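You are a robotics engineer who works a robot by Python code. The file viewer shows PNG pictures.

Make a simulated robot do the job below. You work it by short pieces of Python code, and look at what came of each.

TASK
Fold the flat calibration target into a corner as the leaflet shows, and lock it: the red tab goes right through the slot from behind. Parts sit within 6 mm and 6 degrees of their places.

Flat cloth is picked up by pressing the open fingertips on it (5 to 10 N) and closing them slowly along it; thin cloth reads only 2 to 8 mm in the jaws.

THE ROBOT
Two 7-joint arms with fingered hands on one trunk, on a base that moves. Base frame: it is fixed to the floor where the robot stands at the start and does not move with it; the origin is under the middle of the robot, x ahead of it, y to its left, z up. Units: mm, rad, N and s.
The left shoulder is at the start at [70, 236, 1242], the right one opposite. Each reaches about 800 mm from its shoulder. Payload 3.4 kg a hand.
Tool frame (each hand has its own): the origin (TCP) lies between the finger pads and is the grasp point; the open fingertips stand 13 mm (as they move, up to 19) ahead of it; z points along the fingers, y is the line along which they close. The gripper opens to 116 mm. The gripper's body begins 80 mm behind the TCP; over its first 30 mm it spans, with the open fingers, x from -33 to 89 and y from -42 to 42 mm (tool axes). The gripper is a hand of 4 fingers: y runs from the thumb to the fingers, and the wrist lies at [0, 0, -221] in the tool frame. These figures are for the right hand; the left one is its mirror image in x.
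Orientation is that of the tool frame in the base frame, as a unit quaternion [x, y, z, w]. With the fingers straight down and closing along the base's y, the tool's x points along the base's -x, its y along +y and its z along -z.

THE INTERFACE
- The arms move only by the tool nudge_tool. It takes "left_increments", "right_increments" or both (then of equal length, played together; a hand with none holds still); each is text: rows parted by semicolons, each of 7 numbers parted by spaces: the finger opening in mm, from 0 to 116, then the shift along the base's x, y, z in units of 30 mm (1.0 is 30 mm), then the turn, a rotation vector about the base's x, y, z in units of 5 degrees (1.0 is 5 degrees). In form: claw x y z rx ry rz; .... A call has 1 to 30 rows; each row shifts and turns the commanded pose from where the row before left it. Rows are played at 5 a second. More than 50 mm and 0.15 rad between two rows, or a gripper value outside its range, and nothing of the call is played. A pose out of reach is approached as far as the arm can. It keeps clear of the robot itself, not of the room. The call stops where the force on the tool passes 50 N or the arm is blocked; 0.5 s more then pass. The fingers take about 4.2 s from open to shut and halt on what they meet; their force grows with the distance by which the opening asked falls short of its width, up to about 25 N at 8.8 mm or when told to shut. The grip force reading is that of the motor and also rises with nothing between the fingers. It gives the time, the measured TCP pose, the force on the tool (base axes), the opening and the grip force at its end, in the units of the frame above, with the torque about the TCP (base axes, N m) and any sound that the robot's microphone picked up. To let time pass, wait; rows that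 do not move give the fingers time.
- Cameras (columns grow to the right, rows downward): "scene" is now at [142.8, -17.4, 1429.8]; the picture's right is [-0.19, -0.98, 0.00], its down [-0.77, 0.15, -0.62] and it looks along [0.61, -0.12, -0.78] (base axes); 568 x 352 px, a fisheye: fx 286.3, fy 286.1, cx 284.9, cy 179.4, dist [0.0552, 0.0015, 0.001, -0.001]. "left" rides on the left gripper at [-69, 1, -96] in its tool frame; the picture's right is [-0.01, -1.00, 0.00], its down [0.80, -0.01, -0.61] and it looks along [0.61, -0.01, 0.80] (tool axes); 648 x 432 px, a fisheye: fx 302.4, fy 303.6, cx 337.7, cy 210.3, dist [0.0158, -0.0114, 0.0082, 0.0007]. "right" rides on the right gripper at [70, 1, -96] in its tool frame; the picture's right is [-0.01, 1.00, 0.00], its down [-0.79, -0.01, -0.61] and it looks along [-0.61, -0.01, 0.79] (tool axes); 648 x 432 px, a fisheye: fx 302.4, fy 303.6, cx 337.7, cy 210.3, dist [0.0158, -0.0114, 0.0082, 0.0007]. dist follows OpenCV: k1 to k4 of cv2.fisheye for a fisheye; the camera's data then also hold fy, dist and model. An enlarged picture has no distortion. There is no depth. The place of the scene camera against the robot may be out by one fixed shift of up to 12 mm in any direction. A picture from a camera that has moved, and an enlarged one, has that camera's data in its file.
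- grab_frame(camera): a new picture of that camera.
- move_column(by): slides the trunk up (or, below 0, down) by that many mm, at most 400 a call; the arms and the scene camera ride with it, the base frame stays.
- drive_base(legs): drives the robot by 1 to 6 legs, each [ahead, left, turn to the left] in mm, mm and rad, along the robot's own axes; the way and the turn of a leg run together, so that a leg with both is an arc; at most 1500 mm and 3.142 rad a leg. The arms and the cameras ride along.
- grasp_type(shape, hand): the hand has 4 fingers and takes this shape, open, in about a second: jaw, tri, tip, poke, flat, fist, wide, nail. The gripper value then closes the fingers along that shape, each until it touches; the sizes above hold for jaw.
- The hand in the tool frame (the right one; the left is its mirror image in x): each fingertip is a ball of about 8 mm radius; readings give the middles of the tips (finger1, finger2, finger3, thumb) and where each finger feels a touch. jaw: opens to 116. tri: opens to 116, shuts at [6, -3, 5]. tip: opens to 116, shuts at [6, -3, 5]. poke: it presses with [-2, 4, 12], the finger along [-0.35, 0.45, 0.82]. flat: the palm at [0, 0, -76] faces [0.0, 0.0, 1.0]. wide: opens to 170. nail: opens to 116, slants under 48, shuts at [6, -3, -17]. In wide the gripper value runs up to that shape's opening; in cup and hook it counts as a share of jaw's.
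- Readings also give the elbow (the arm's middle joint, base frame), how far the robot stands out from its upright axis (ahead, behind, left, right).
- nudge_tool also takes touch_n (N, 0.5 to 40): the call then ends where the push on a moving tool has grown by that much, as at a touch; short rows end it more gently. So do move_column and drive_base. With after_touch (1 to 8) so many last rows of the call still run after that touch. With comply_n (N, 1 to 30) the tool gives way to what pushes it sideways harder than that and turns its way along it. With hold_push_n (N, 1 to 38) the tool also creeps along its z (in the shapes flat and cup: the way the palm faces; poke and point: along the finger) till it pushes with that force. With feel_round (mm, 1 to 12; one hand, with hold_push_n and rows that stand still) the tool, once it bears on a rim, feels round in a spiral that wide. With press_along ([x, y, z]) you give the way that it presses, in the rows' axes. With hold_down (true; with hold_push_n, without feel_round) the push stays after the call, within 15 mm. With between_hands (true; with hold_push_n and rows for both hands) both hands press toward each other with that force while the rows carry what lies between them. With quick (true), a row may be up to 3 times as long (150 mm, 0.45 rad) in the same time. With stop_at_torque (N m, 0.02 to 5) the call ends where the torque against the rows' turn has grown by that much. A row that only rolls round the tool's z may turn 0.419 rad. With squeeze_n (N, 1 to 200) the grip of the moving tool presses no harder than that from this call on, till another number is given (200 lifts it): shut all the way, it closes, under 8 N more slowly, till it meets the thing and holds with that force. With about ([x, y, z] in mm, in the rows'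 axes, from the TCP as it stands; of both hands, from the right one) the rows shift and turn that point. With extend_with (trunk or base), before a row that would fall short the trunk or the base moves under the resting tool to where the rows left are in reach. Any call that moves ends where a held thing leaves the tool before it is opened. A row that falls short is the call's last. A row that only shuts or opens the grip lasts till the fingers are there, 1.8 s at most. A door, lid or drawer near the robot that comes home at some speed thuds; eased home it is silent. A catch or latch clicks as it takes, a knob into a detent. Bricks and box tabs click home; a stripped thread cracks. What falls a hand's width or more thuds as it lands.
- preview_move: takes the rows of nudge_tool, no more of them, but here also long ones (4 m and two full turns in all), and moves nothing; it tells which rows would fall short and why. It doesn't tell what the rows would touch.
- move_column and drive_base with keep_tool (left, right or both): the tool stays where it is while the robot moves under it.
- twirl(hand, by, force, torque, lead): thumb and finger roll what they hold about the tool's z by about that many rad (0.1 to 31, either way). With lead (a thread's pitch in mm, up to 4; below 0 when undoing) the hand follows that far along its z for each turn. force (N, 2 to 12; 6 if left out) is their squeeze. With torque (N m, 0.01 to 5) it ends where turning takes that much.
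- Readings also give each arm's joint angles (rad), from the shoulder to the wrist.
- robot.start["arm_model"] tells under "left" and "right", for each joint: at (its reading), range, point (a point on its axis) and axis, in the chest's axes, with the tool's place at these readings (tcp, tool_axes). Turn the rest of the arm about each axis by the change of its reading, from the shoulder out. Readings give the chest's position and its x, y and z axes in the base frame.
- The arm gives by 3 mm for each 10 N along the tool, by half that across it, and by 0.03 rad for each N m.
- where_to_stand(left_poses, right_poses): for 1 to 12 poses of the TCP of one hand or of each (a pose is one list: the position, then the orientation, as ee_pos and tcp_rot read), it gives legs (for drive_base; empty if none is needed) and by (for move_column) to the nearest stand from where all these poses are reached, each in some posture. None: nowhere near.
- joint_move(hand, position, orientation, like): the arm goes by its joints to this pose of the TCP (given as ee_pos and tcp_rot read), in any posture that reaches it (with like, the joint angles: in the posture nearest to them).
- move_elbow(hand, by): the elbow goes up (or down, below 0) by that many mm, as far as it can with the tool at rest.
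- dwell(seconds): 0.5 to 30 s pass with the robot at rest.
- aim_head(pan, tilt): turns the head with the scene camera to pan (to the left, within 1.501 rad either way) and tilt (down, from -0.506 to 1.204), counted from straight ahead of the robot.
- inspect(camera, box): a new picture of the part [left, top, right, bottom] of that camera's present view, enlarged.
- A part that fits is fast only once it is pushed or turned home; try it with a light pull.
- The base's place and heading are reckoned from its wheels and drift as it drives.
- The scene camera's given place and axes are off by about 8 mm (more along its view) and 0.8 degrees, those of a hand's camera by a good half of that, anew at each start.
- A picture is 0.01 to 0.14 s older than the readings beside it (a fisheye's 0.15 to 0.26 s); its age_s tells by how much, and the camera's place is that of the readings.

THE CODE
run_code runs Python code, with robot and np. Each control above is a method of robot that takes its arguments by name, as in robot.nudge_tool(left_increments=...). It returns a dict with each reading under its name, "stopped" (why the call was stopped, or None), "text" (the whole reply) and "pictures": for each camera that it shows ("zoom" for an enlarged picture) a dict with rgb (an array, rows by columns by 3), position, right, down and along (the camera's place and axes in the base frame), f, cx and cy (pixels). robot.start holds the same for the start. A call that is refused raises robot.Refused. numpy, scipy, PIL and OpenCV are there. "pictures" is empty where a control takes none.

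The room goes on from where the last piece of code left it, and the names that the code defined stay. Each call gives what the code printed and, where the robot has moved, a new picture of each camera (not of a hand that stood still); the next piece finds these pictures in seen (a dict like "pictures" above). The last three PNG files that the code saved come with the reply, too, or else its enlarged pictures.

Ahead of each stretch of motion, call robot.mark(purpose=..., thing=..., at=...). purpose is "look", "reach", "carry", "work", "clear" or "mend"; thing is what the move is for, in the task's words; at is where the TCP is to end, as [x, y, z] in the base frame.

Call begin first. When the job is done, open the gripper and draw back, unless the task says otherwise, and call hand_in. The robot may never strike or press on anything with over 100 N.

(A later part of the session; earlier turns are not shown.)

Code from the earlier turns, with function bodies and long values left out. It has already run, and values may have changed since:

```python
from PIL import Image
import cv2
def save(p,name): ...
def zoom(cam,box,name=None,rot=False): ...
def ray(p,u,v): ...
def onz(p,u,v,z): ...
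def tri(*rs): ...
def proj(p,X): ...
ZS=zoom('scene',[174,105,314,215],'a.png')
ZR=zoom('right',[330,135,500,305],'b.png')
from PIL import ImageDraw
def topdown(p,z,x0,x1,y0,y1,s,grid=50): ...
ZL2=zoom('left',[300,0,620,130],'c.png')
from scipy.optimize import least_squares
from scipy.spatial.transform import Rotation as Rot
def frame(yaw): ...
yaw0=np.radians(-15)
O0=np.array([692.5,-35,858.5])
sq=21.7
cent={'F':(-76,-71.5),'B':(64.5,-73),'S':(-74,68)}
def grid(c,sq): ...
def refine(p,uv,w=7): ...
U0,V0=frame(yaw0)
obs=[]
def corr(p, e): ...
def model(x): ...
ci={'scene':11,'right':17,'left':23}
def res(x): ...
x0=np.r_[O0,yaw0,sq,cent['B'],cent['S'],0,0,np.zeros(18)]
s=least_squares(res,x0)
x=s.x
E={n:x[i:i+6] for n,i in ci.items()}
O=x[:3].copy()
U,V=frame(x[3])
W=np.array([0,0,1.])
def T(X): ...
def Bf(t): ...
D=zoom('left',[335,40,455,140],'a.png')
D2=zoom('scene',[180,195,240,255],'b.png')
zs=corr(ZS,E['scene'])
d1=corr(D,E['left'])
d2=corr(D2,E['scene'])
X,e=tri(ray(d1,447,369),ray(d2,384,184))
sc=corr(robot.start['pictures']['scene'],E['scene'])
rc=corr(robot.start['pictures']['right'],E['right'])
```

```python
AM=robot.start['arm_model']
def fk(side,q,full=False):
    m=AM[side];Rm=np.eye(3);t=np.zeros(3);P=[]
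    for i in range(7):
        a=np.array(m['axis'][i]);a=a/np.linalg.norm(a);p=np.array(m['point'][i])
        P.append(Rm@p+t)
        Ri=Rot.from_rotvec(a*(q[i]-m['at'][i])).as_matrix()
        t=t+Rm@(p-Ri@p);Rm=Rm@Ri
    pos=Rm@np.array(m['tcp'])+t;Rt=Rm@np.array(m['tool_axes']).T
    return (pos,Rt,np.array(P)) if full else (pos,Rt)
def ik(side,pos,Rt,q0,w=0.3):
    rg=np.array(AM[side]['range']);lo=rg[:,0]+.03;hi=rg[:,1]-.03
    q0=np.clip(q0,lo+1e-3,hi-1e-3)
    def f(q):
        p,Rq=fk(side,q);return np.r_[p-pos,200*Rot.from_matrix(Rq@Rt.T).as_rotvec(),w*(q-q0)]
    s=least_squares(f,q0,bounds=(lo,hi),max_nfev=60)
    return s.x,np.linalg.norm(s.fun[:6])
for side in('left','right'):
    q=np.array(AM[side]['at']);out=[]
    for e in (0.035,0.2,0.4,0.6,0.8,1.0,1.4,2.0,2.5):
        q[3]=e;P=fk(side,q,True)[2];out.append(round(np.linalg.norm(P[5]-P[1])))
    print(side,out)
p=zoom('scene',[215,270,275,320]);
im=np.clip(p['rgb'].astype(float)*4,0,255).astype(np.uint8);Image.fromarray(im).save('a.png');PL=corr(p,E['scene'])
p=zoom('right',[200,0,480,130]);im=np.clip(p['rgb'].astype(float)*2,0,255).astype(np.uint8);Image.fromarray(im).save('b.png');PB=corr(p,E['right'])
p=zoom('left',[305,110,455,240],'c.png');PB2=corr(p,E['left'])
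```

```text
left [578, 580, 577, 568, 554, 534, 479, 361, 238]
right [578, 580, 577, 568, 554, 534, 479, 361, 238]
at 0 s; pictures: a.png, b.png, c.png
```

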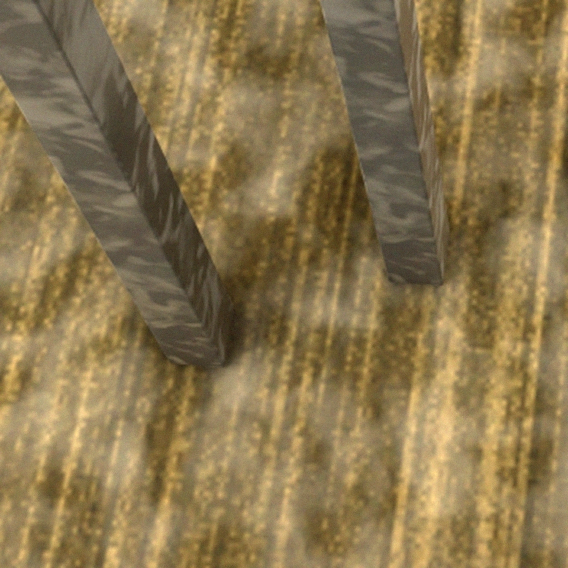

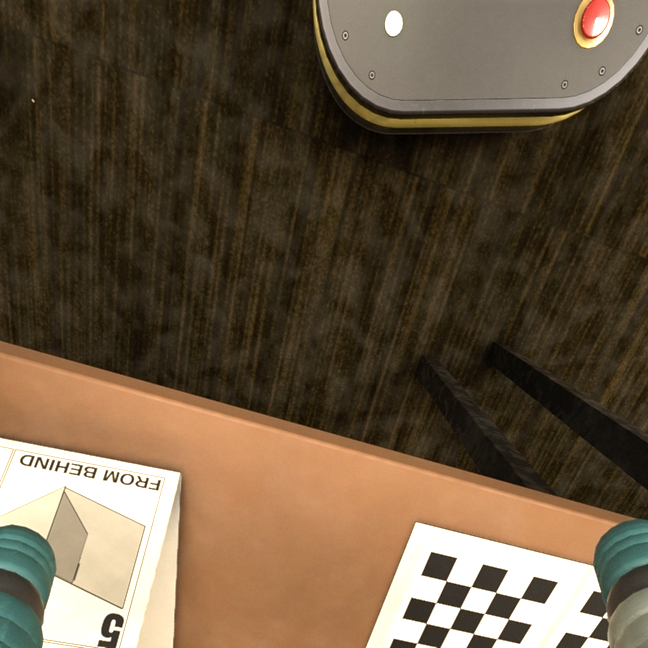

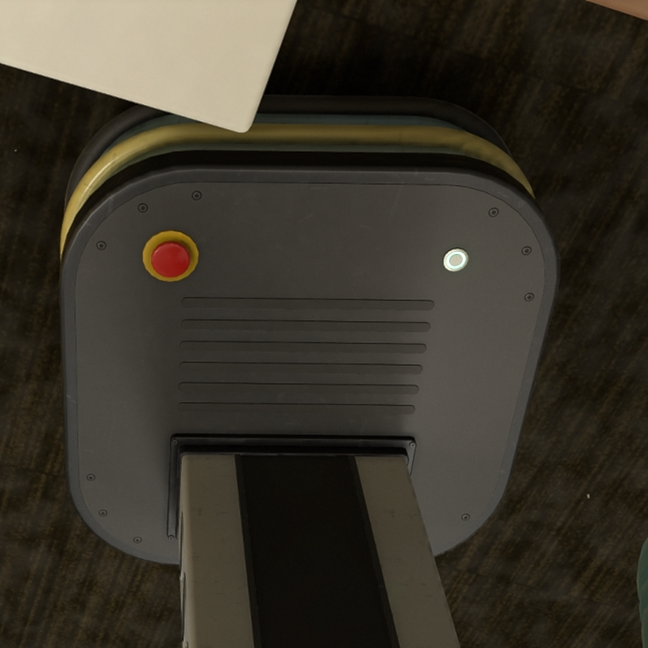

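```python
for n,(u,v) in dict(wl=(170,364),wr=(224,366),bl=(388,283),br=(443,285)).items(): X=onz(PL,u,v,0);print(n,X,T(X))
for (u,v) in [(350,95),(440,100),(490,130),(530,185),(68,190),(90,140),(130,105)]: print((u,v),onz(PB2,u,v,30),onz(PB2,u,v,80))
for (u,v) in [(557,270),(60,280)]: print((u,v),onz(PB2,u,v,150),onz(PB2,u,v,220))
for (u,v) in [(420,133),(495,343),(420,357)]: print((u,v),onz(PB,u,v,0),onz(PB,u,v,50))
```

```text
wl [531.17 168.63   0.  ] [-210.73  156.92 -856.08]
wr [523.65 135.42   0.  ] [-209.44  122.89 -856.08]
bl [553.71  27.91   0.  ] [-152.66   26.77 -856.08]
br [545.88  -6.67   0.  ] [-151.31   -8.66 -856.08]
(350, 95) [196.6  -55.59  30.  ] [214.72 -46.54  80.  ]
(440, 100) [ 193.03 -143.05   30.  ] [ 211.3 -130.2   80. ]
(490, 130) [ 163.91 -197.06   30.  ] [ 183.45 -181.85   80.  ]
(530, 185) [ 107.32 -248.46   30.  ] [ 129.33 -231.02   80.  ]
(68, 190) [ 94.72 218.21  30.  ] [117.28 215.35  80.  ]
(90, 140) [147.73 195.41  30.  ] [167.97 193.53  80.  ]
(130, 105) [183.56 156.3   30.  ] [202.25 156.13  80.  ]
(557, 270) [  75.14 -250.39  150.  ] [ 111.73 -222.99  220.  ]
(60, 280) [ 57.08 220.85 150.  ] [ 94.9  216.19 220.  ]
(420, 133) [212.55 -44.18   0.  ] [217.6 -50.9  50. ]
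(495, 343) [524.38 140.35   0.  ] [516.73 126.12  50.  ]
(420, 357) [548.61  -8.21   0.  ] [539.98 -16.39  50.  ]
at 0 s; pictures: none, as the robot has not moved
```

```python
TM=np.stack([U,V,W],1)
def ori(side,cam_az,tilt=0,tilt_az=0):
    # target frame: camera side's azimuth (0=+u, 90=+v); wrist leans by tilt toward tilt_az
    c=np.array([np.cos(np.radians(cam_az)),np.sin(np.radians(cam_az)),0])
    xx=c if side=='right' else -c
    z=np.array([0,0,-1.]);Rm=np.stack([xx,np.cross(z,xx),z],1)
    d=np.array([np.cos(np.radians(tilt_az)),np.sin(np.radians(tilt_az)),0])
    return TM@Rot.from_rotvec(np.cross([0,0,1.],d)*np.radians(tilt)).as_matrix()@Rm
for uv in [(420,88),(468,91)]:
    o,d=ray(sc,*uv);o=T(o);d=d@TM
    print('leaflet top',o+d*(-45-o[0])/d[0])
Rp=[((150,-110,-5),ori('right',-90,8,0)),((0,-110,150),ori('right',-90)),((-70,-110,130),ori('right',-90,10,180)),((-75,-55,12),ori('right',-90,25,-110)),((55,0,152),ori('right',0,10,-90)),((5,-55,152),ori('right',-90,10,-90))]
Lp=[((-60,-50,12),ori('left',0,50,130)),((-60,155,-5),ori('left',0,8,90)),((-60,0,150),ori('left',0,25,160))]
for b in [(250,-20,0),(250,-50,0),(230,-50,-0.1),(200,-20,0)]:
  for dz in (0,):
    print(b,dz)
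    Rb=Rot.from_euler('z',b[2]).as_matrix();c=np.array([b[0],b[1],1241.3+dz])+Rb@np.array([4,0,0])
    for side,L in(('right',Rp),('left',Lp)):
        q=np.array(AM[side]['at'])
        for t,Rt in L:
            q,e=ik(side,Rb.T@(Bf(t)-c),Rb.T@Rt,q);P=fk(side,q,True)[2]
            print('  ',side,t,q,round(e,1),'elbow',T(c+Rb@P[3]).round())
```

```text
leaflet top [ -45.   -365.79  286.74]
leaflet top [ -45.   -474.81  297.55]
(250, -20, 0) 0
   right (150, -110, -5) [ 1.17  0.31 -1.38  0.82 -1.8   1.46  0.76] 0.0 elbow [ -49. -297.  286.]
   right (0, -110, 150) [ 1.26  0.72 -1.28  1.99 -1.75  1.74  1.48] 0.0 elbow [ -56. -406.  326.]
   right (-70, -110, 130) [ 1.2   0.73 -1.38  2.33 -1.98  1.76  1.79] 0.0 elbow [ -61. -409.  311.]
   right (-75, -55, 12) [ 0.88  0.84 -1.52  2.22 -2.42  1.09  1.71] 0.0 elbow [-104. -445.  257.]
   right (55, 0, 152) [ 1.32  0.43 -1.31  1.57 -1.76  1.55 -0.21] 0.0 elbow [ -36. -326.  330.]
   right (5, -55, 152) [ 1.18  0.63 -1.19  1.93 -1.8   1.63  1.47] 0.0 elbow [ -54. -386.  306.]
   left (-60, -50, 12) [ 0.49  0.67 -1.26  2.03 -2.61  0.68 -0.53] 0.0 elbow [-352.  322.  185.]
   left (-60, 155, -5) [ 0.93  0.79 -1.33  1.79 -1.94  1.36 -0.88] 0.0 elbow [-303.  363.  264.]
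   left (-60, 0, 150) [ 1.07  0.51 -1.27  2.24 -2.26  1.62 -0.28] 0.0 elbow [-237.  313.  272.]
(250, -50, 0) 0
   right (150, -110, -5) [ 1.18  0.23 -1.38  0.77 -1.8   1.46  0.79] 0.0 elbow [ -43. -304.  286.]
   right (0, -110, 150) [ 1.29  0.62 -1.32  1.94 -1.75  1.73  1.54] 0.0 elbow [ -39. -409.  328.]
   right (-70, -110, 130) [ 1.24  0.61 -1.42  2.27 -1.97  1.76  1.86] 0.0 elbow [ -41. -405.  313.]
   right (-75, -55, 12) [ 0.93  0.72 -1.57  2.17 -2.43  1.12  1.79] 0.0 elbow [ -82. -444.  253.]
   right (55, 0, 152) [ 1.34  0.33 -1.33  1.5  -1.76  1.54 -0.18] 0.0 elbow [ -28. -329.  333.]
   right (5, -55, 152) [ 1.19  0.53 -1.2   1.88 -1.83  1.65  1.51] 0.0 elbow [ -40. -387.  302.]
   left (-60, -50, 12) [ 0.48  0.78 -1.25  2.08 -2.55  0.62 -0.57] 0.0 elbow [-359.  314.  200.]
   left (-60, 155, -5) [ 0.91  0.87 -1.31  1.8  -1.92  1.34 -0.94] 0.0 elbow [-313.  346.  271.]
   left (-60, 0, 150) [ 1.04  0.63 -1.24  2.31 -2.23  1.59 -0.32] 0.0 elbow [-252.  308.  275.]
(230, -50, -0.1) 0
   right (150, -110, -5) [ 1.24 -0.16 -1.37  0.2  -1.81  1.38  0.52] 12.5 elbow [-100. -242.  306.]
   right (0, -110, 150) [ 1.3   0.43 -1.31  1.74 -1.79  1.75  1.41] 0.0 elbow [ -75. -402.  324.]
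   right (-70, -110, 130) [ 1.24  0.47 -1.41  2.1  -1.99  1.76  1.72] 0.0 elbow [ -81. -411.  308.]
   right (-75, -55, 12) [ 0.94  0.58 -1.52  2.02 -2.35  1.12  1.64] 0.0 elbow [-122. -446.  243.]
   right (55, 0, 152) [ 1.36  0.12 -1.32  1.23 -1.79  1.55 -0.33] 0.0 elbow [ -71. -314.  335.]
   right (5, -55, 152) [ 1.17  0.33 -1.16  1.67 -1.9   1.69  1.37] 0.0 elbow [ -81. -375.  292.]
   left (-60, -50, 12) [ 0.43  0.87 -1.18  2.1  -2.56  0.59 -0.52] 0.0 elbow [-353.  316.  211.]
   left (-60, 155, -5) [ 0.74  0.96 -1.1   1.82 -1.94  1.37 -0.97] 0.0 elbow [-319.  340.  263.]
   left (-60, 0, 150) [ 0.89  0.71 -1.07  2.34 -2.27  1.64 -0.37] 0.0 elbow [-259.  300.  256.]
(200, -20, 0) 0
   right (150, -110, -5) [ 1.23 -0.01 -1.17  0.2  -1.97  1.4   0.45] 13.1 elbow [-108. -224.  306.]
   right (0, -110, 150) [ 1.28  0.63 -1.27  1.76 -1.77  1.74  1.34] 0.0 elbow [ -96. -396.  327.]
   right (-70, -110, 130) [ 1.21  0.69 -1.35  2.15 -1.98  1.73  1.65] 0.0 elbow [-105. -413.  312.]
   right (-75, -55, 12) [ 0.89  0.78 -1.44  2.05 -2.29  1.07  1.57] 0.0 elbow [-145. -443.  255.]
   right (55, 0, 152) [ 1.35  0.31 -1.29  1.29 -1.77  1.55 -0.38] 0.0 elbow [ -84. -308.  335.]
   right (5, -55, 152) [ 1.19  0.54 -1.15  1.7  -1.83  1.65  1.32] 0.0 elbow [ -96. -373.  304.]
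   left (-60, -50, 12) [ 0.65  0.63 -1.32  1.88 -2.43  0.61 -0.6 ] 0.0 elbow [-365.  308.  202.]
   left (-60, 155, -5) [ 1.33  0.68 -1.78  1.55 -1.64  1.13 -0.95] 0.0 elbow [-299.  339.  326.]
   left (-60, 0, 150) [ 1.5   0.54 -1.62  2.07 -2.02  1.27 -0.24] 0.0 elbow [-266.  313.  366.]
at 0 s; pictures: none, as the robot has not moved
```

```python
A=corr(zoom('scene',[365,80,530,220],'a.png'),E['scene'])
B=corr(zoom('right',[110,115,275,345],'b.png'),E['right'])
C=corr(zoom('left',[560,40,647,200],'c.png'),E['left'])
```

```text
at 0 s; pictures: a.png, b.png, c.png
```

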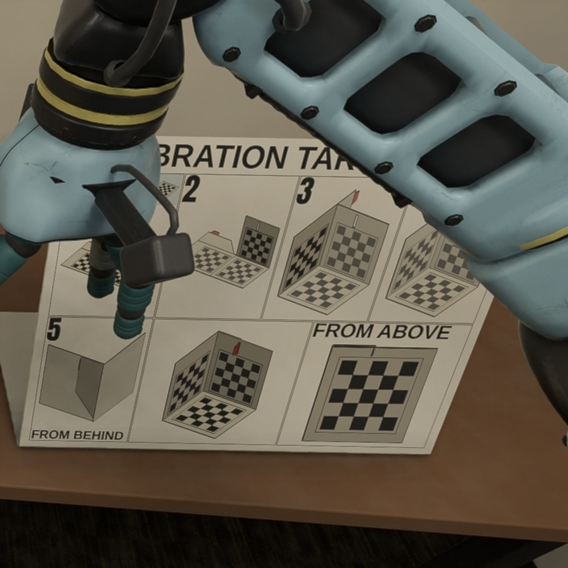

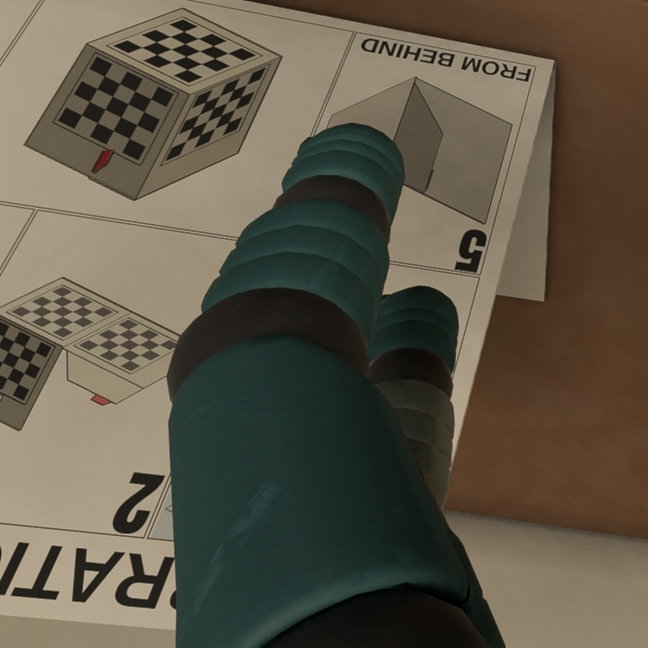

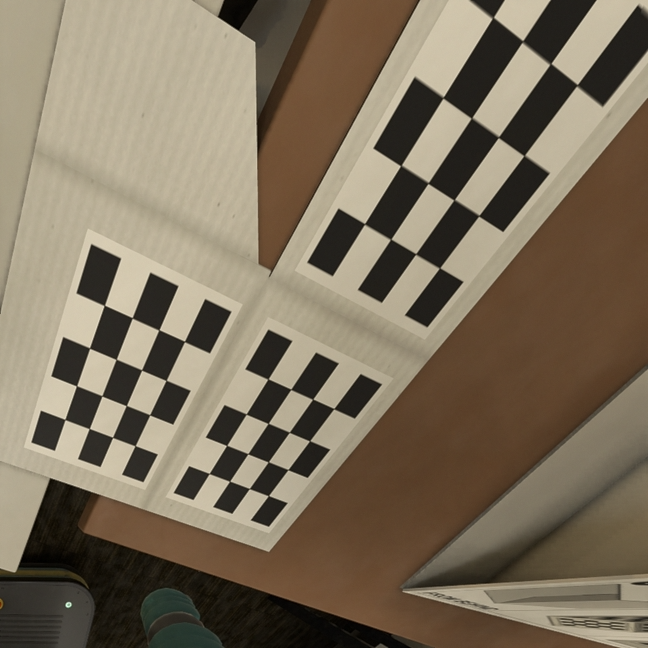

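```python
P=[]
for a,b in [((19,446),(555,60)),((217,438),(184,8)),((219,331),(135,200)),((215,231),(101,402)),((95,422),(416,77)),((184,202),(163,474)),((227,289),(63,277))]:
    X,e=tri(ray(A,*a),ray(B,*b));print(T(X),np.round(e,1));P.append(X)
P=np.array(P);c=P.mean(0);n=np.linalg.svd(P-c)[2][2]
def onplane(p,u,v,c,n):
    o,d=ray(p,u,v);return o+d*((c-o)@n)/(d@n)
for a in [(165,137),(310,137),(431,453),(52,250)]: print(a,T(onplane(A,*a,c,n)))
for a in [(0,616),(175,624),(455,450)]: print(a,T(onplane(B,*a,c,n)))
```

```text
[-145.17 -319.83    1.71] [0.6 0.6]
[-124.32 -520.51    6.61] [1.3 1.3]
[ -62.59 -498.15   99.66] [0.1 0.1]
[ -24.11 -463.26  188.69] [0.4 0.4]
[-126.27 -390.69   25.4 ] [1.6 1.6]
[ -17.67 -425.76  213.35] [1.1 1.1]
[-113.04 -440.34  201.4 ] [1.1 1.1]
(165, 137) [ -23.55 -381.8   277.88]
(310, 137) [  -3.06 -507.11  271.82]
(431, 453) [ -87.89 -789.54  -46.6 ]
(52, 250) [ -72.13 -308.05  196.48]
(0, 616) [ -15.8  -439.81  271.04]
(175, 624) [ -26.2  -382.34  271.47]
(455, 450) [ -65.04 -307.32  213.29]
at 0 s; pictures: none, as the robot has not moved
```

```python
P=P[:6];c=P.mean(0);n=np.linalg.svd(P-c)[2][2]
print('leaflet top',T(onplane(A,165,137,c,n)),T(onplane(B,455,450,c,n)))
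S=dict(robot.start)
def upd(r):
    for k,v in r.items():
        if k!='pictures': S[k]=v
    return r
def pose(side): return np.array(S[side+'_ee_pos'],float),Rot.from_quat(S[side+'_tcp_rot']).as_matrix()
def rows(poses,start):
    p0,R0=start;out=[]
    for p,Rm,g in poses:
        d=(p-p0)/30;w=np.degrees(Rot.from_matrix(Rm@R0.T).as_rotvec())/5
        out.append(' '.join(['%.1f'%g]+['%.4f'%v for v in np.r_[d,w]]));p0,R0=p,Rm
    return '; '.join(out)
def ease(n): s=np.arange(1,n+1)/n;return 0.5-0.5*np.cos(np.pi*s)
def line(a,b,n,g0,g1=None,via=None,ss=None):
    if g1 is None:g1=g0
    w=Rot.from_matrix(b[1]@a[1].T).as_rotvec();out=[]
    for s in (ease(n) if ss is None else ss):
        p=a[0]+(b[0]-a[0])*s if via is None else (1-s)**2*a[0]+2*s*(1-s)*via+s*s*b[0]
        out.append((p,Rot.from_rotvec(w*s).as_matrix()@a[1],g0+(g1-g0)*s))
    return out
def show(r,sides=('left','right')):
    print('t',S['t'],'stopped',r['stopped'])
    for s in sides:
        p,Rm=pose(s);print(s,'T',T(p),'F',np.array(S[s+'_force'])@TM,'M',np.array(S[s+'_torque'])@TM,'w',S[s+'_grip_width'],'gf',S[s+'_grip_force'])
        print('  tips',[T(p+Rm@np.array(f)).round(1).tolist() for f in S[s+'_fingertips']])
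    for k in r:
        if k not in robot.start: print(k,r[k])
bx,by,bh=250,-54,-0.384
Rb=Rot.from_euler('z',bh).as_matrix()
RH=ori('right',-90+15,42,-165)
ready=Bf((-125,-95,130))
goal=(Rb.T@(ready-np.array([bx,by,0])),Rb.T@RH);print(goal[0])
pr=line(pose('right'),goal,16,0)
rr=rows(pr,pose('right'))
print(robot.preview_move(right_increments=rr)['text'])
q=np.array(S['right_joint angles'])
for p,Rm,g in pr[3::4]:
    q,e=ik('right',p-np.array(S['chest position']),Rm,q);print(q,round(e,1),T(Rb@(fk('right',q,True)[2][3]+np.array(S['chest position']))+[bx,by,0]))
```

```text
leaflet top [   8.05 -397.75  259.15] [ -38.22 -312.9   195.31]
[293.32  72.27 986.08]
right hand would fall short: row 14, 15, 16 (row 14: the arm would meet the robot's body; short by 19.0 mm and 0.105 rad; the last pose is in reach with the trunk moved by 100.0 mm; with extend_with the robot looks for a place from which the rows are in reach)
right fingertips at the last pose, as now bent (base frame): [[258.0, 38.0, 939.0], [244.0, 73.0, 939.0], [334.0, 110.0, 1027.0], [349.0, 74.0, 1027.0]]
[ 1.37  0.84 -1.06  2.18 -1.6   1.97  2.57] 0.0 [-208.56 -584.41  360.45]
[ 1.41  0.54 -1.37  2.4  -1.98  1.89  2.38] 0.0 [-153.92 -520.56  351.08]
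[ 1.49  0.17 -1.76  2.39 -2.38  1.76  2.12] 0.0 [-115.59 -425.97  357.65]
[ 1.52  0.02 -1.9   2.33 -2.51  1.67  2.  ] 0.0 [-110.44 -385.27  362.57]
at 0 s; pictures: scene
```

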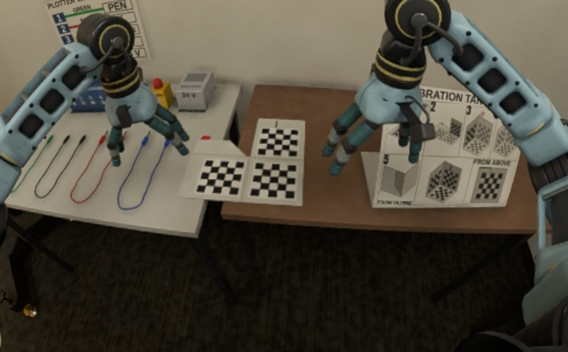

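```python
def rel(t,Rm): return (Rb.T@(Bf(t)-np.array([bx,by,0])),Rb.T@Rm)
for az in (-150,-135):
    RH=ori('right',az+90,42,az)
    goal=rel((-100,-110,110),RH);g2=rel((-80,-80,6),RH)
    pr=line(pose('right'),goal,16,0)+line(goal,g2,6,0)
    print(robot.preview_move(right_increments=rows(pr,pose('right')))['text'])
    q=np.array(S['right_joint angles'])
    for p,Rm,g in pr[3::6]:
        q,e=ik('right',p-np.array(S['chest position']),Rm,q);print(q,round(e,1),T(Rb@(fk('right',q,True)[2][3]+np.array(S['chest position']))+[bx,by,0]))
```

```text
every row is in reach
right fingertips at the last pose, as now bent (base frame): [[311.0, 50.0, 814.0], [288.0, 80.0, 814.0], [366.0, 140.0, 903.0], [389.0, 109.0, 903.0]]
[ 1.36  0.86 -1.06  2.18 -1.61  1.94  2.52] 0.0 [-212.92 -587.78  358.82]
[ 1.42  0.53 -1.63  2.47 -2.32  1.63  2.  ] 0.0 [-152.02 -516.7   347.85]
[ 1.46  0.3  -1.95  2.38 -2.69  1.36  1.65] 0.0 [-126.69 -462.4   346.47]
[ 1.5  -0.01 -2.28  2.03 -2.83  1.14  1.97] 0.0 [-112.09 -383.24  347.2 ]
right hand would fall short: row 20, 21, 22 (row 20: joint 5 at its end (1 is at the shoulder); short by 4.0 mm and 0.0 rad; another posture of the arm reaches the last pose; with extend_with the robot looks for a place from which the rows are in reach)
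right fingertips at the last pose, as now bent (base frame): [[323.0, 45.0, 814.0], [293.0, 69.0, 814.0], [353.0, 146.0, 903.0], [383.0, 122.0, 903.0]]
[ 1.35  0.88 -1.05  2.2  -1.62  1.92  2.48] 0.0 [-216.77 -590.74  358.19]
[ 1.12  0.61 -1.39  2.48 -2.41  1.63  1.62] 7.1 [-184.25 -534.38  285.55]
[ 1.16  0.54 -1.72  2.4  -2.71  1.2   1.09] 0.0 [-173.28 -517.9   283.12]
[ 1.35  0.25 -2.12  2.04 -2.83  0.92  1.45] 8.6 [-129.86 -449.16  312.76]
at 0 s; pictures: scene
```

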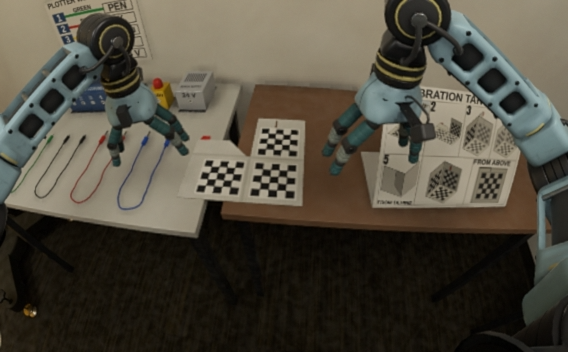

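```python
az=-152
RH=ori('right',az+90,42,az)
goal=rel((-100,-110,110),RH);g2=rel((-80,-80,2),RH)
pr=line(pose('right'),goal,16,0)
t=robot.preview_move(right_increments=rows(pr+line(goal,g2,6,0),pose('right')))['text'];print(t)
if t.startswith('every'):
    robot.mark(purpose='reach',thing='floor panel of the calibration target',at=Bf((-80,-80,6)).tolist())
    r=upd(robot.nudge_tool(right_increments=rows(pr,pose('right'))));print(r['text'])
    zoom('scene',[380,95,440,155],'a.png')
    LF=corr(zoom('scene',[355,70,545,220],'b.png'),E['scene'])
```

```text
every row is in reach
right fingertips at the last pose, as now bent (base frame): [[309.0, 51.0, 810.0], [287.0, 82.0, 810.0], [368.0, 138.0, 899.0], [389.0, 107.0, 899.0]]
Traceback (most recent call last):
  File "code19", line 9, in <module>
    r=upd(robot.nudge_tool(right_increments=rows(pr,pose('right'))));print(r['text'])
          ~~~~~~~~~~~~~~~~^^^^^^^^^^^^^^^^^^^^^^^^^^^^^^^^^^^^^^^^^
Refused: row 5 steps farther than a row can; nothing moved
at 0 s; pictures: scene
```

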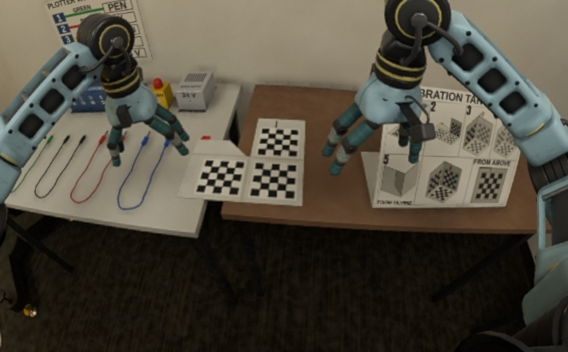

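```python
def ease(n):
    k=max(1,min(4,n//3));v=np.minimum(np.minimum(np.arange(1,n+1),np.arange(n,0,-1)),k+1).astype(float)
    return np.cumsum(v)/v.sum()
pr=line(pose('right'),goal,20,0)
robot.mark(purpose='reach',thing='floor panel of the calibration target',at=Bf((-80,-80,6)).tolist())
r=upd(robot.nudge_tool(right_increments=rows(pr,pose('right'))));print(r['text'])
zoom('scene',[380,95,440,155],'a.png')
LF=corr(zoom('scene',[355,70,545,220],'b.png'),E['scene'])
```

```text
t: 5.5
left_ee_pos: [540.7, 154.3, 1079.9]
left_tcp_rot: [0.0, 1.0, 0.001, -0.001]
left_force: [0.3, -0.1, 0.2]
left_torque: [-0.02, 0.0, -0.03]
left_grip_width: 115.9
left_grip_force: 0.0
left_shape: jaw
left_fingertips: [[-19.7, 66.2, 5.0], [18.4, 66.5, 5.2], [19.0, -65.8, 4.5], [-19.1, -66.4, 5.4]]
left_joint angles: [1.454, 0.525, -1.204, 1.396, -1.73, 1.854, -0.74]
left_elbow: [321.1, 351.1, 1225.3]
right_ee_pos: [319.8, 62.2, 966.9]
right_tcp_rot: [0.828, -0.429, 0.166, -0.319]
right_force: [-0.5, -0.4, 0.3]
right_torque: [-0.02, 0.04, -0.02]
right_grip_width: 0.0
right_grip_force: 2.8
right_shape: jaw
right_fingertips: [[18.9, 7.7, 4.1], [-19.1, 6.5, 3.9], [-19.7, -5.7, 4.5], [19.2, -4.0, 4.4]]
right_joint angles: [1.531, 0.25, -1.986, 2.381, -2.667, 1.381, 1.745]
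right_elbow: [342.1, -276.9, 1219.7]
right joints allow a turn about the tool's z of: [1.571, -2.269]
trunk travel left (down, up): [-748.0, 192.0]
robot x, y, heading: [1.2, 1.6, 0.001]
stands out: [637.0, 263.0, 426.0, 352.0]
chest position: [4.6, 0.3, 1242.3]
chest axes: [[1.0, 0.0, -0.0029], [0.0, 1.0, -0.0005], [0.0029, 0.0005, 1.0]]
head pan, tilt: [-0.188, 0.894]
at 5 s; pictures: scene, right, a.png, b.png
```

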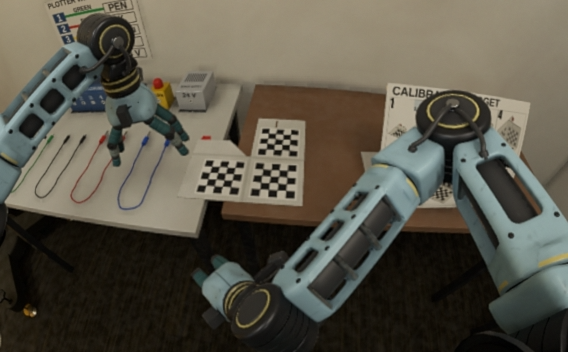

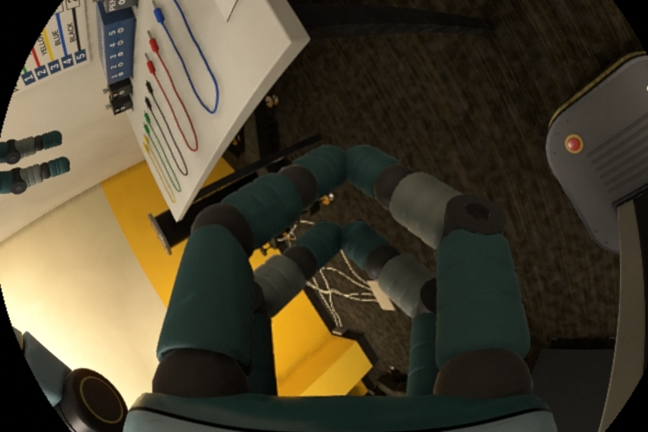

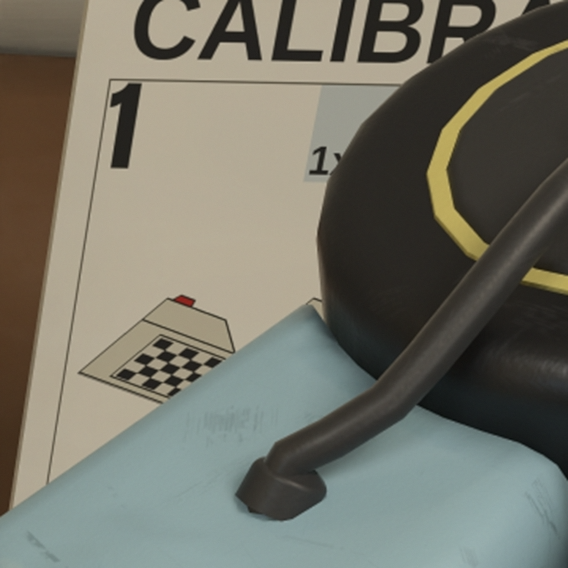

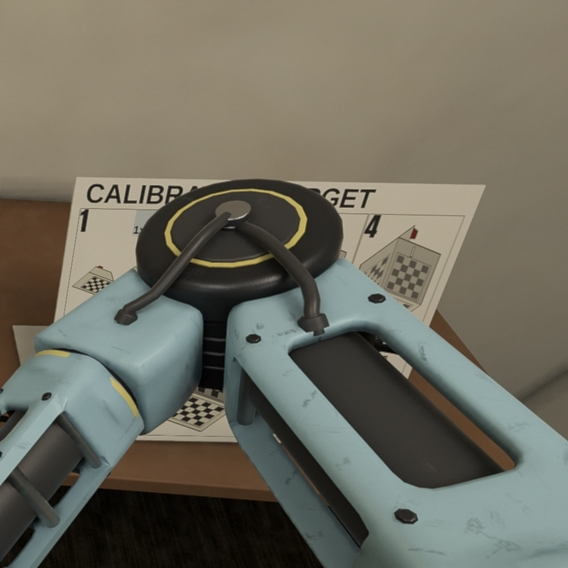

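```python
zoom('scene',[490,105,535,160],'a.png')
for a in [(76,177),(487,185)]: print(T(onplane(LF,*a,c,n)))
def toolview(p,side,x,name,s=5,y0=-80,y1=80,z0=-90,z1=30):
    pp,Rm=pose(side)
    ys=np.arange(y0,y1,1/s);zs=np.arange(z0,z1,1/s);Y,Z=np.meshgrid(ys,zs)
    X=pp+np.stack([np.full(Y.size,x),Y.ravel(),Z.ravel()],1)@Rm.T
    uv=proj(p,X).astype(np.float32)
    im=cv2.remap(p['rgb'],uv[:,0].reshape(Y.shape),uv[:,1].reshape(Y.shape),cv2.INTER_CUBIC)
    im=Image.fromarray((255*(im/255.)**0.6).astype(np.uint8));d=ImageDraw.Draw(im)
    for y in range(y0,y1,10):
        for z in range(z0,z1,10): d.ellipse([(y-y0)*s-1,(z-z0)*s-1,(y-y0)*s+1,(z-z0)*s+1],fill='yellow')
        d.text(((y-y0)*s,2),str(y),fill='yellow')
    for z in range(z0,z1,10): d.text((2,(z-z0)*s),str(z),fill='yellow')
    for f in S[side+'_fingertips']:
        if abs(f[0]-x)<8: d.ellipse([(f[1]-8-y0)*s,(f[2]-8-z0)*s,(f[1]+8-y0)*s,(f[2]+8-z0)*s],outline='red')
    im.save(name)
toolview(corr(seen['right'],E['right']),'right',19,'b.png')
```

```text
[  -0.52 -311.14  262.36]
[  44.64 -751.33  248.78]
at 5 s; pictures: a.png, b.png
```

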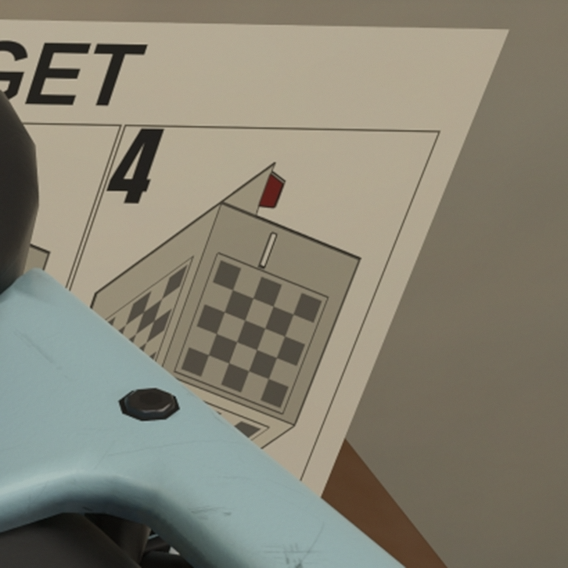

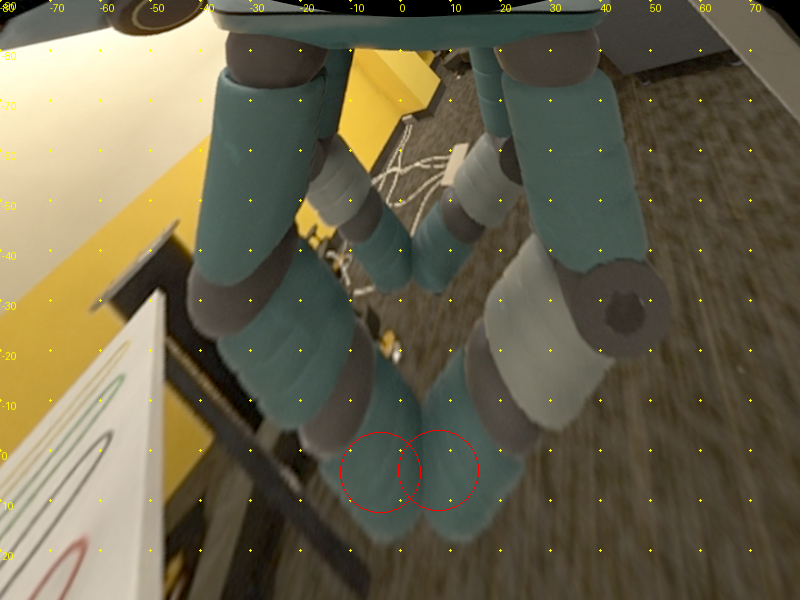

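```python
robot.mark(purpose='reach',thing='calibration target',at=Bf((150,-40,60)).tolist())
r=upd(robot.drive_base(legs=[[255,-6.5,-0.384]]));print(r['text'])
r=upd(robot.aim_head(pan=0.36,tilt=1.0));show(r)
```

```text
t: 8.0
left_ee_pos: [805.2, -115.9, 1079.1]
left_tcp_rot: [0.193, 0.981, 0.0, -0.002]
left_force: [1.4, -0.7, 0.2]
left_torque: [0.02, -0.03, -0.01]
left_grip_width: 115.9
left_grip_force: 0.1
left_shape: jaw
left_fingertips: [[-19.7, 66.2, 5.0], [18.4, 66.5, 5.2], [19.0, -65.8, 4.5], [-19.1, -66.4, 5.4]]
left_joint angles: [1.454, 0.525, -1.206, 1.395, -1.73, 1.854, -0.742]
left_elbow: [674.1, 152.1, 1223.1]
right_ee_pos: [566.2, -118.8, 966.4]
right_tcp_rot: [0.73, -0.582, 0.223, -0.281]
right_force: [-0.7, 0.8, 0.1]
right_torque: [0.0, 0.0, 0.0]
right_grip_width: 0.0
right_grip_force: 3.4
right_shape: jaw
right_fingertips: [[19.3, 8.3, 4.5], [-19.1, 6.5, 3.9], [-19.7, -5.7, 4.5], [18.8, -5.4, 3.5]]
right_joint angles: [1.529, 0.25, -1.986, 2.381, -2.669, 1.381, 1.745]
right_elbow: [454.9, -438.4, 1215.5]
trunk travel left (down, up): [-749.0, 191.0]
robot x, y, heading: [246.0, -51.0, -0.39]
stands out: [638.0, 263.0, 425.0, 353.0]
chest position: [249.5, -54.6, 1241.9]
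chest axes: [[0.9258, -0.3781, -0.0038], [0.3781, 0.9258, -0.0002], [0.0036, -0.0012, 1.0]]
head pan, tilt: [-0.188, 0.894]
t 9.4 stopped None
left T [128.14 -47.75 224.02] F [-0.15  0.58 -0.2 ] M [0.03 0.01 0.  ] w 115.9 gf 0.0
  tips [[156.1, 15.4, 219.0], [118.3, 20.6, 218.8], [100.9, -110.6, 219.6], [138.6, -116.0, 218.6]]
right T [-103.8  -112.55  111.52] F [-0.03  0.51  0.3 ] M [ 0.    0.02 -0.01] w 0.0 gf 2.7
  tips [[-97.5, -131.1, 102.6], [-114.4, -96.7, 103.6], [-105.7, -91.5, 112.2], [-89.4, -126.2, 112.5]]
at 9 s; pictures: scene, right, left
```

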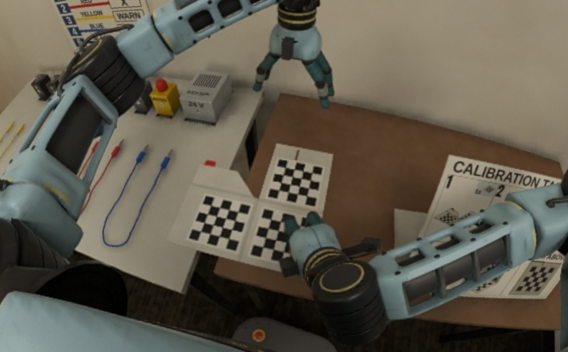

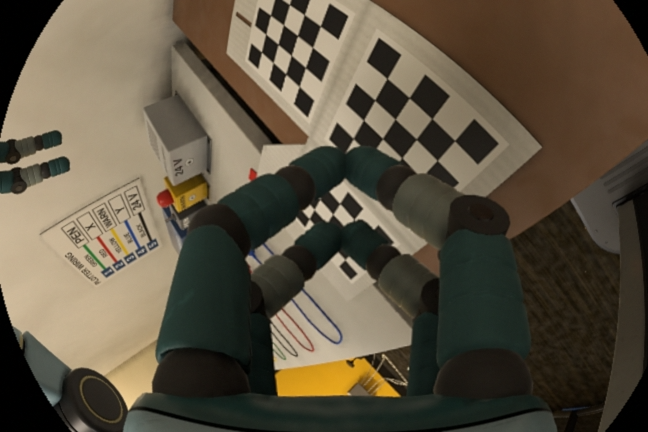

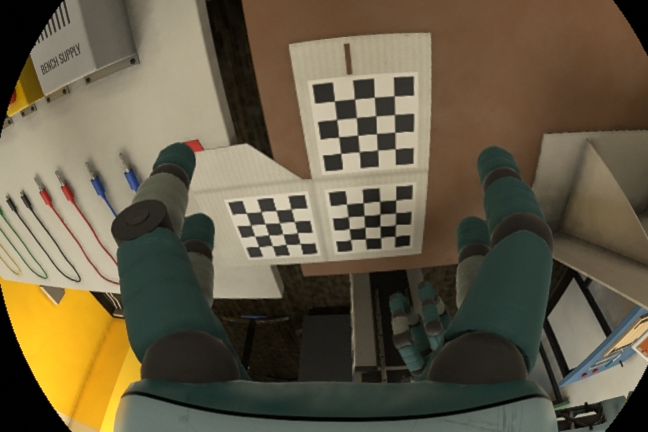

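```python
xA=x.copy();obsA=[(0,)+o for o in obs]
def zoomat(cam,t,half,name=None):
    p=robot.grab_frame(camera=cam)['pictures'][cam];uv=proj(corr(p,E[cam]),Bf(t))[0]
    h,w=p['rgb'].shape[:2]
    box=[int(max(0,uv[0]-half)),int(max(0,uv[1]-half)),int(min(w,uv[0]+half)),int(min(h,uv[1]+half))]
    return zoom(cam,box,name)
m=model(xA)
newobs=[]
for name,p,pan in (('scene',zoom('scene',[165,125,345,280]),'BS'),('left',zoom('left',[205,25,445,270]),'FBS'),('right',zoom('right',[225,0,545,200]),'FB')):
    im=Image.fromarray(p['rgb']);d=ImageDraw.Draw(im)
    for k in pan:
        uv=proj(corr(p,E[name]),m[k]);uv2=refine(p,refine(p,uv,10),5)
        print(name,k,(uv2-uv).mean(0),(uv2-uv).std(0))
        for q in uv2:d.ellipse([q[0]-2,q[1]-2,q[0]+2,q[1]+2],outline='red')
        for q in uv:d.ellipse([q[0]-1,q[1]-1,q[0]+1,q[1]+1],outline='cyan')
        newobs.append((1,name,p,k,uv2))
    im.save('z'+name+'.png')
```

```text
scene B [-1.53 -1.55] [0.2  0.17]
scene S [-0.75 -1.87] [0.2  0.21]
left F [ 4.72 -4.73] [0.46 0.47]
left B [ 6.56 -7.77] [0.67 0.86]
left S [ 3.1  -5.29] [0.36 0.36]
right F [ 5.38 -3.11] [4.91 2.56]
right B [ 6.51 -4.84] [0.66 0.46]
at 9 s; pictures: zscene.png, zleft.png, zright.png
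```

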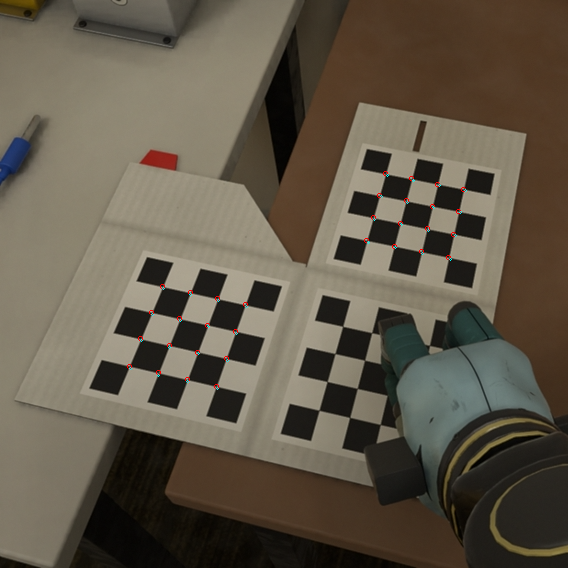

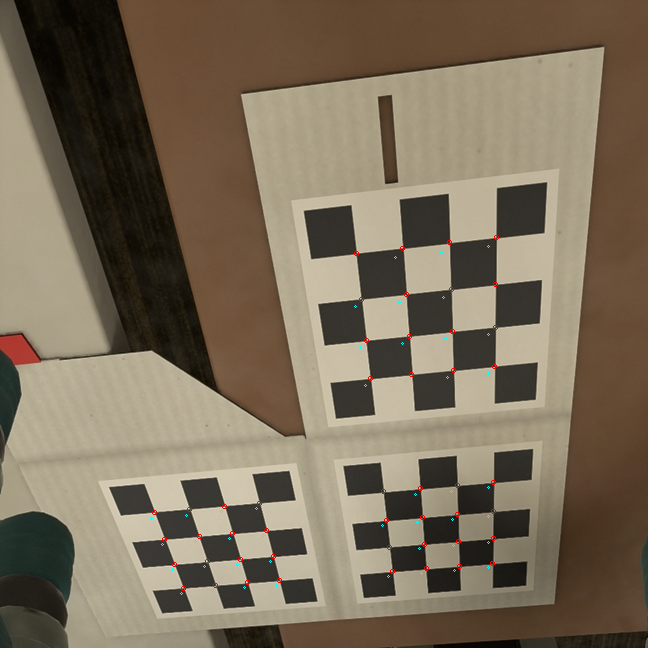

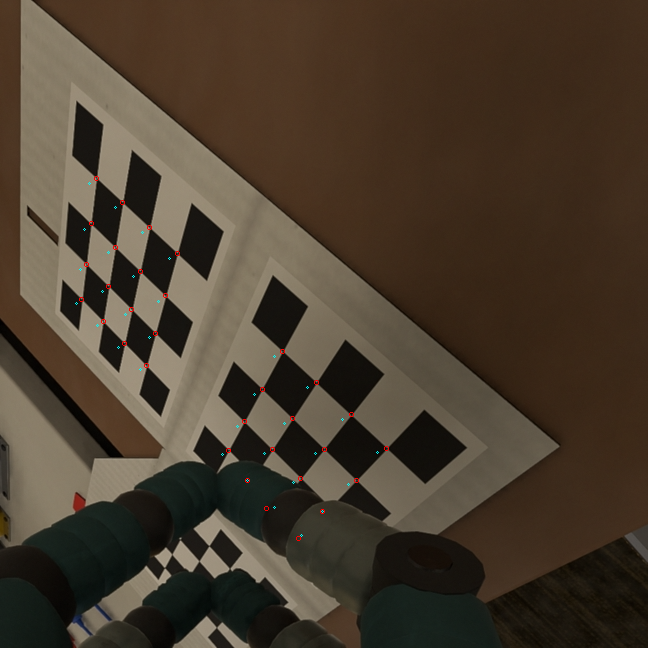

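```python
allobs=obsA+newobs
mask=[np.ones(16,bool) for o in allobs]
mask[-2]=allobs[-2][4][:,1]<470
pics=[]
for o in allobs:
    if not any(o[2] is p for p in pics): pics.append(o[2])
pi=[[o[2] is p for p in pics].index(True) for o in allobs]
def res2(x):
    ms=[model(x),model(np.r_[x[29],x[30],x[2],x[31],x[4:11]])];r=[]
    for (ep,n,p,k,uv),mk,j in zip(allobs,mask,pi):
        r.append(((proj(corr(p,x[ci[n]:ci[n]+6]+x[32+6*j:38+6*j]),ms[ep][k])-uv)[mk]/0.25).ravel())
    r.append(x[11:17]/np.array([7,7,9,.5,.5,.5]));r.append(x[17:23]/np.array([2.5,2.5,3.5,.3,.3,.3]));r.append(x[23:29]/np.array([2.5,2.5,3.5,.3,.3,.3]))
    r.append(x[32:]/np.tile([.7,.7,.7,.1,.1,.1],len(pics)))
    return np.concatenate(r)
s=least_squares(res2,np.r_[xA,xA[0],xA[1],xA[3],np.zeros(6*len(pics))]);x=s.x
print(x[:3],np.degrees(x[3]),x[29:31],np.degrees(x[31]),x[4:9],np.degrees(x[9:11]),'\n',x[11:29].reshape(3,6),'\n',x[32:].reshape(-1,6),np.sqrt(np.mean(s.fun**2)))
print(np.sqrt(np.diag(np.linalg.inv(s.jac.T@s.jac)))[:32])
E={n:x[i:i+6].copy() for n,i in ci.items()}
O=np.array([x[29],x[30],x[2]]);U,V=frame(x[31]);TM=np.stack([U,V,W],1);xB=x.copy()
zl=corr(newobs[2][2],E['left']+x[32+6*pi[len(obsA)+2]:][:6])
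for n_,(u,v) in dict(bl=(241,94),br=(605,47),s0=(378,96),s1=(392,95),s2=(398,183),s3=(385,184),notch=(306,438),fc=(285,436),fm=(152,351),t3=(42,361),t2=(24,333),nr=(554,604),hingeR=(571,420),hingeS=(348,618),hingeF=(25,463)).items(): print(n_,T(onz(zl,u,v,O[2])))
```

```text
[694.78 -39.16 852.93] -15.016486641882953 [695.4 -40. ] -15.123831927499003 [ 22.01  66.16 -71.47 -75.94  70.64] [0.02 0.08] 
 [[ 4.67 -7.24 -3.59 -0.18  0.59 -0.13]
 [-1.38 -3.71 -2.51 -0.21 -0.27 -0.1 ]
 [ 0.09 -1.61 -2.36 -0.23 -0.01 -0.28]] 
 [[-0.16  0.13  0.17 -0.01 -0.06 -0.07]
 [-0.03 -0.35 -0.09  0.02 -0.05 -0.02]
 [ 0.13 -0.05 -0.42  0.01  0.01  0.03]
 [ 0.2  -0.2  -0.19  0.    0.09  0.07]
 [-0.12 -0.08  0.32 -0.03 -0.01 -0.06]
 [-0.08  0.06 -0.01 -0.04  0.02  0.01]] 0.768966944989583
[1.47 1.42 1.99 0.   0.09 0.6  0.06 0.08 0.59 0.   0.   1.49 1.43 2.47 0.1  0.13 0.14 1.01 1.02 1.78 0.09 0.11 0.13 1.62 1.6  1.8  0.09 0.12 0.14 1.01 1.22
 0.  ]
bl [169.22   1.82   0.  ]
br [ 169.08 -146.92    0.  ]
s0 [162.25 -54.81   0.  ]
s1 [161.97 -60.64   0.  ]
s2 [127.97 -60.49   0.  ]
s3 [128.2  -54.67   0.  ]
notch [0.14 1.98 0.  ]
fc [ 2.75 13.63  0.  ]
fm [61.44 73.23  0.  ]
t3 [ 62.24 132.57   0.  ]
t2 [ 78.22 135.52   0.  ]
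nr [-151.49 -146.75    0.  ]
hingeR [  -4.22 -146.91    0.  ]
hingeS [-150.21   -3.47    0.  ]
hingeF [  0.99 168.42   0.  ]
at 9 s; pictures: none, as the robot has not moved
```

```python
def go(L=None,R=None,check=True,start=None,**kw):
    a={}
    if L is not None:a['left_increments']=rows(L,(start or {}).get('left',pose('left')))
    if R is not None:a['right_increments']=rows(R,(start or {}).get('right',pose('right')))
    if check:
        t=robot.preview_move(**a)['text']
        if not t.startswith('every'): print(t);raise RuntimeError('short')
    r=upd(robot.nudge_tool(**a,**kw));show(r);return r
RH=ori('right',az+90,38,az)
LO=ori('left',90,7,0)
Lg=(Bf((150,-35,45)),LO);Rg=(Bf((-72,-85,20)),RH)
Lr=line(pose('left'),Lg,18,48);Rr=line(pose('right'),Rg,18,0)
t=robot.preview_move(left_increments=rows(Lr+line(Lg,(Bf((155,-35,-12)),LO),4,48),pose('left')),right_increments=rows(Rr+line(Rg,(Bf((-72,-85,8)),RH),4,0),pose('right')))['text'];print(t)
if t.startswith('every'):
    robot.mark(purpose='reach',thing='far edge of the slotted wall of the calibration target',at=Bf((152,-35,-5)).tolist())
    r=upd(robot.grasp_type(shape='nail',hand='left'));print(S['left_fingertips'])
    r=go(Lr,Rr);print(S['left_fingertips'],S['left_joint angles'],S['right_joint angles'])
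    toolview(corr(robot.grab_frame(camera='left')['pictures']['left'],E['left']),'left',-8,'a.png')
    zoomat('scene',(150,-35,70),45,'b.png');zoomat('right',(150,-35,70),60,'c.png')
```

```text
every row is in reach
left fingertips at the last pose, as now bent (base frame): [[775.0, -78.0, 845.0], [765.0, -114.0, 845.0], [892.0, -148.0, 829.0], [902.0, -112.0, 829.0]]
right fingertips at the last pose, as now bent (base frame): [[605.0, -122.0, 852.0], [597.0, -85.0, 852.0], [608.0, -82.0, 861.0], [615.0, -119.0, 860.0]]
[[-19.7, 66.2, 5.0], [18.4, 66.5, 5.2], [19.0, -65.8, 4.5], [-19.1, -66.4, 5.4]]
t 15.0 stopped None
left T [148.24 -34.52  45.97] F [0.33 0.3  0.6 ] M [-0.01 -0.02  0.02] w 47.2 gf 0.0
  tips [[122.1, -15.5, 63.5], [122.1, -53.7, 63.2], [177.5, -53.4, 57.1], [178.2, -16.3, 56.5]]
right T [-72.57 -84.88  20.37] F [0.14 0.25 0.8 ] M [-0.03  0.    0.  ] w 0.1 gf 3.1
  tips [[-66.9, -103.7, 11.7], [-83.7, -69.2, 12.6], [-74.2, -64.8, 21.5], [-58.1, -98.5, 20.9]]
left joints allow a turn about the tool's z of [3.665, -2.269]
right joints allow a turn about the tool's z of [1.571, -1.92]
[[-19.0, 28.1, -14.2], [19.2, 28.0, -14.0], [18.8, -27.7, -14.6], [-18.3, -28.4, -14.0]] [1.211, 0.387, -1.316, 1.004, -1.831, 1.578, 0.707] [1.368, 0.138, -2.093, 2.026, -2.744, 1.18, 1.703]
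at 15 s; pictures: scene, right, left, a.png, b.png, c.png
```

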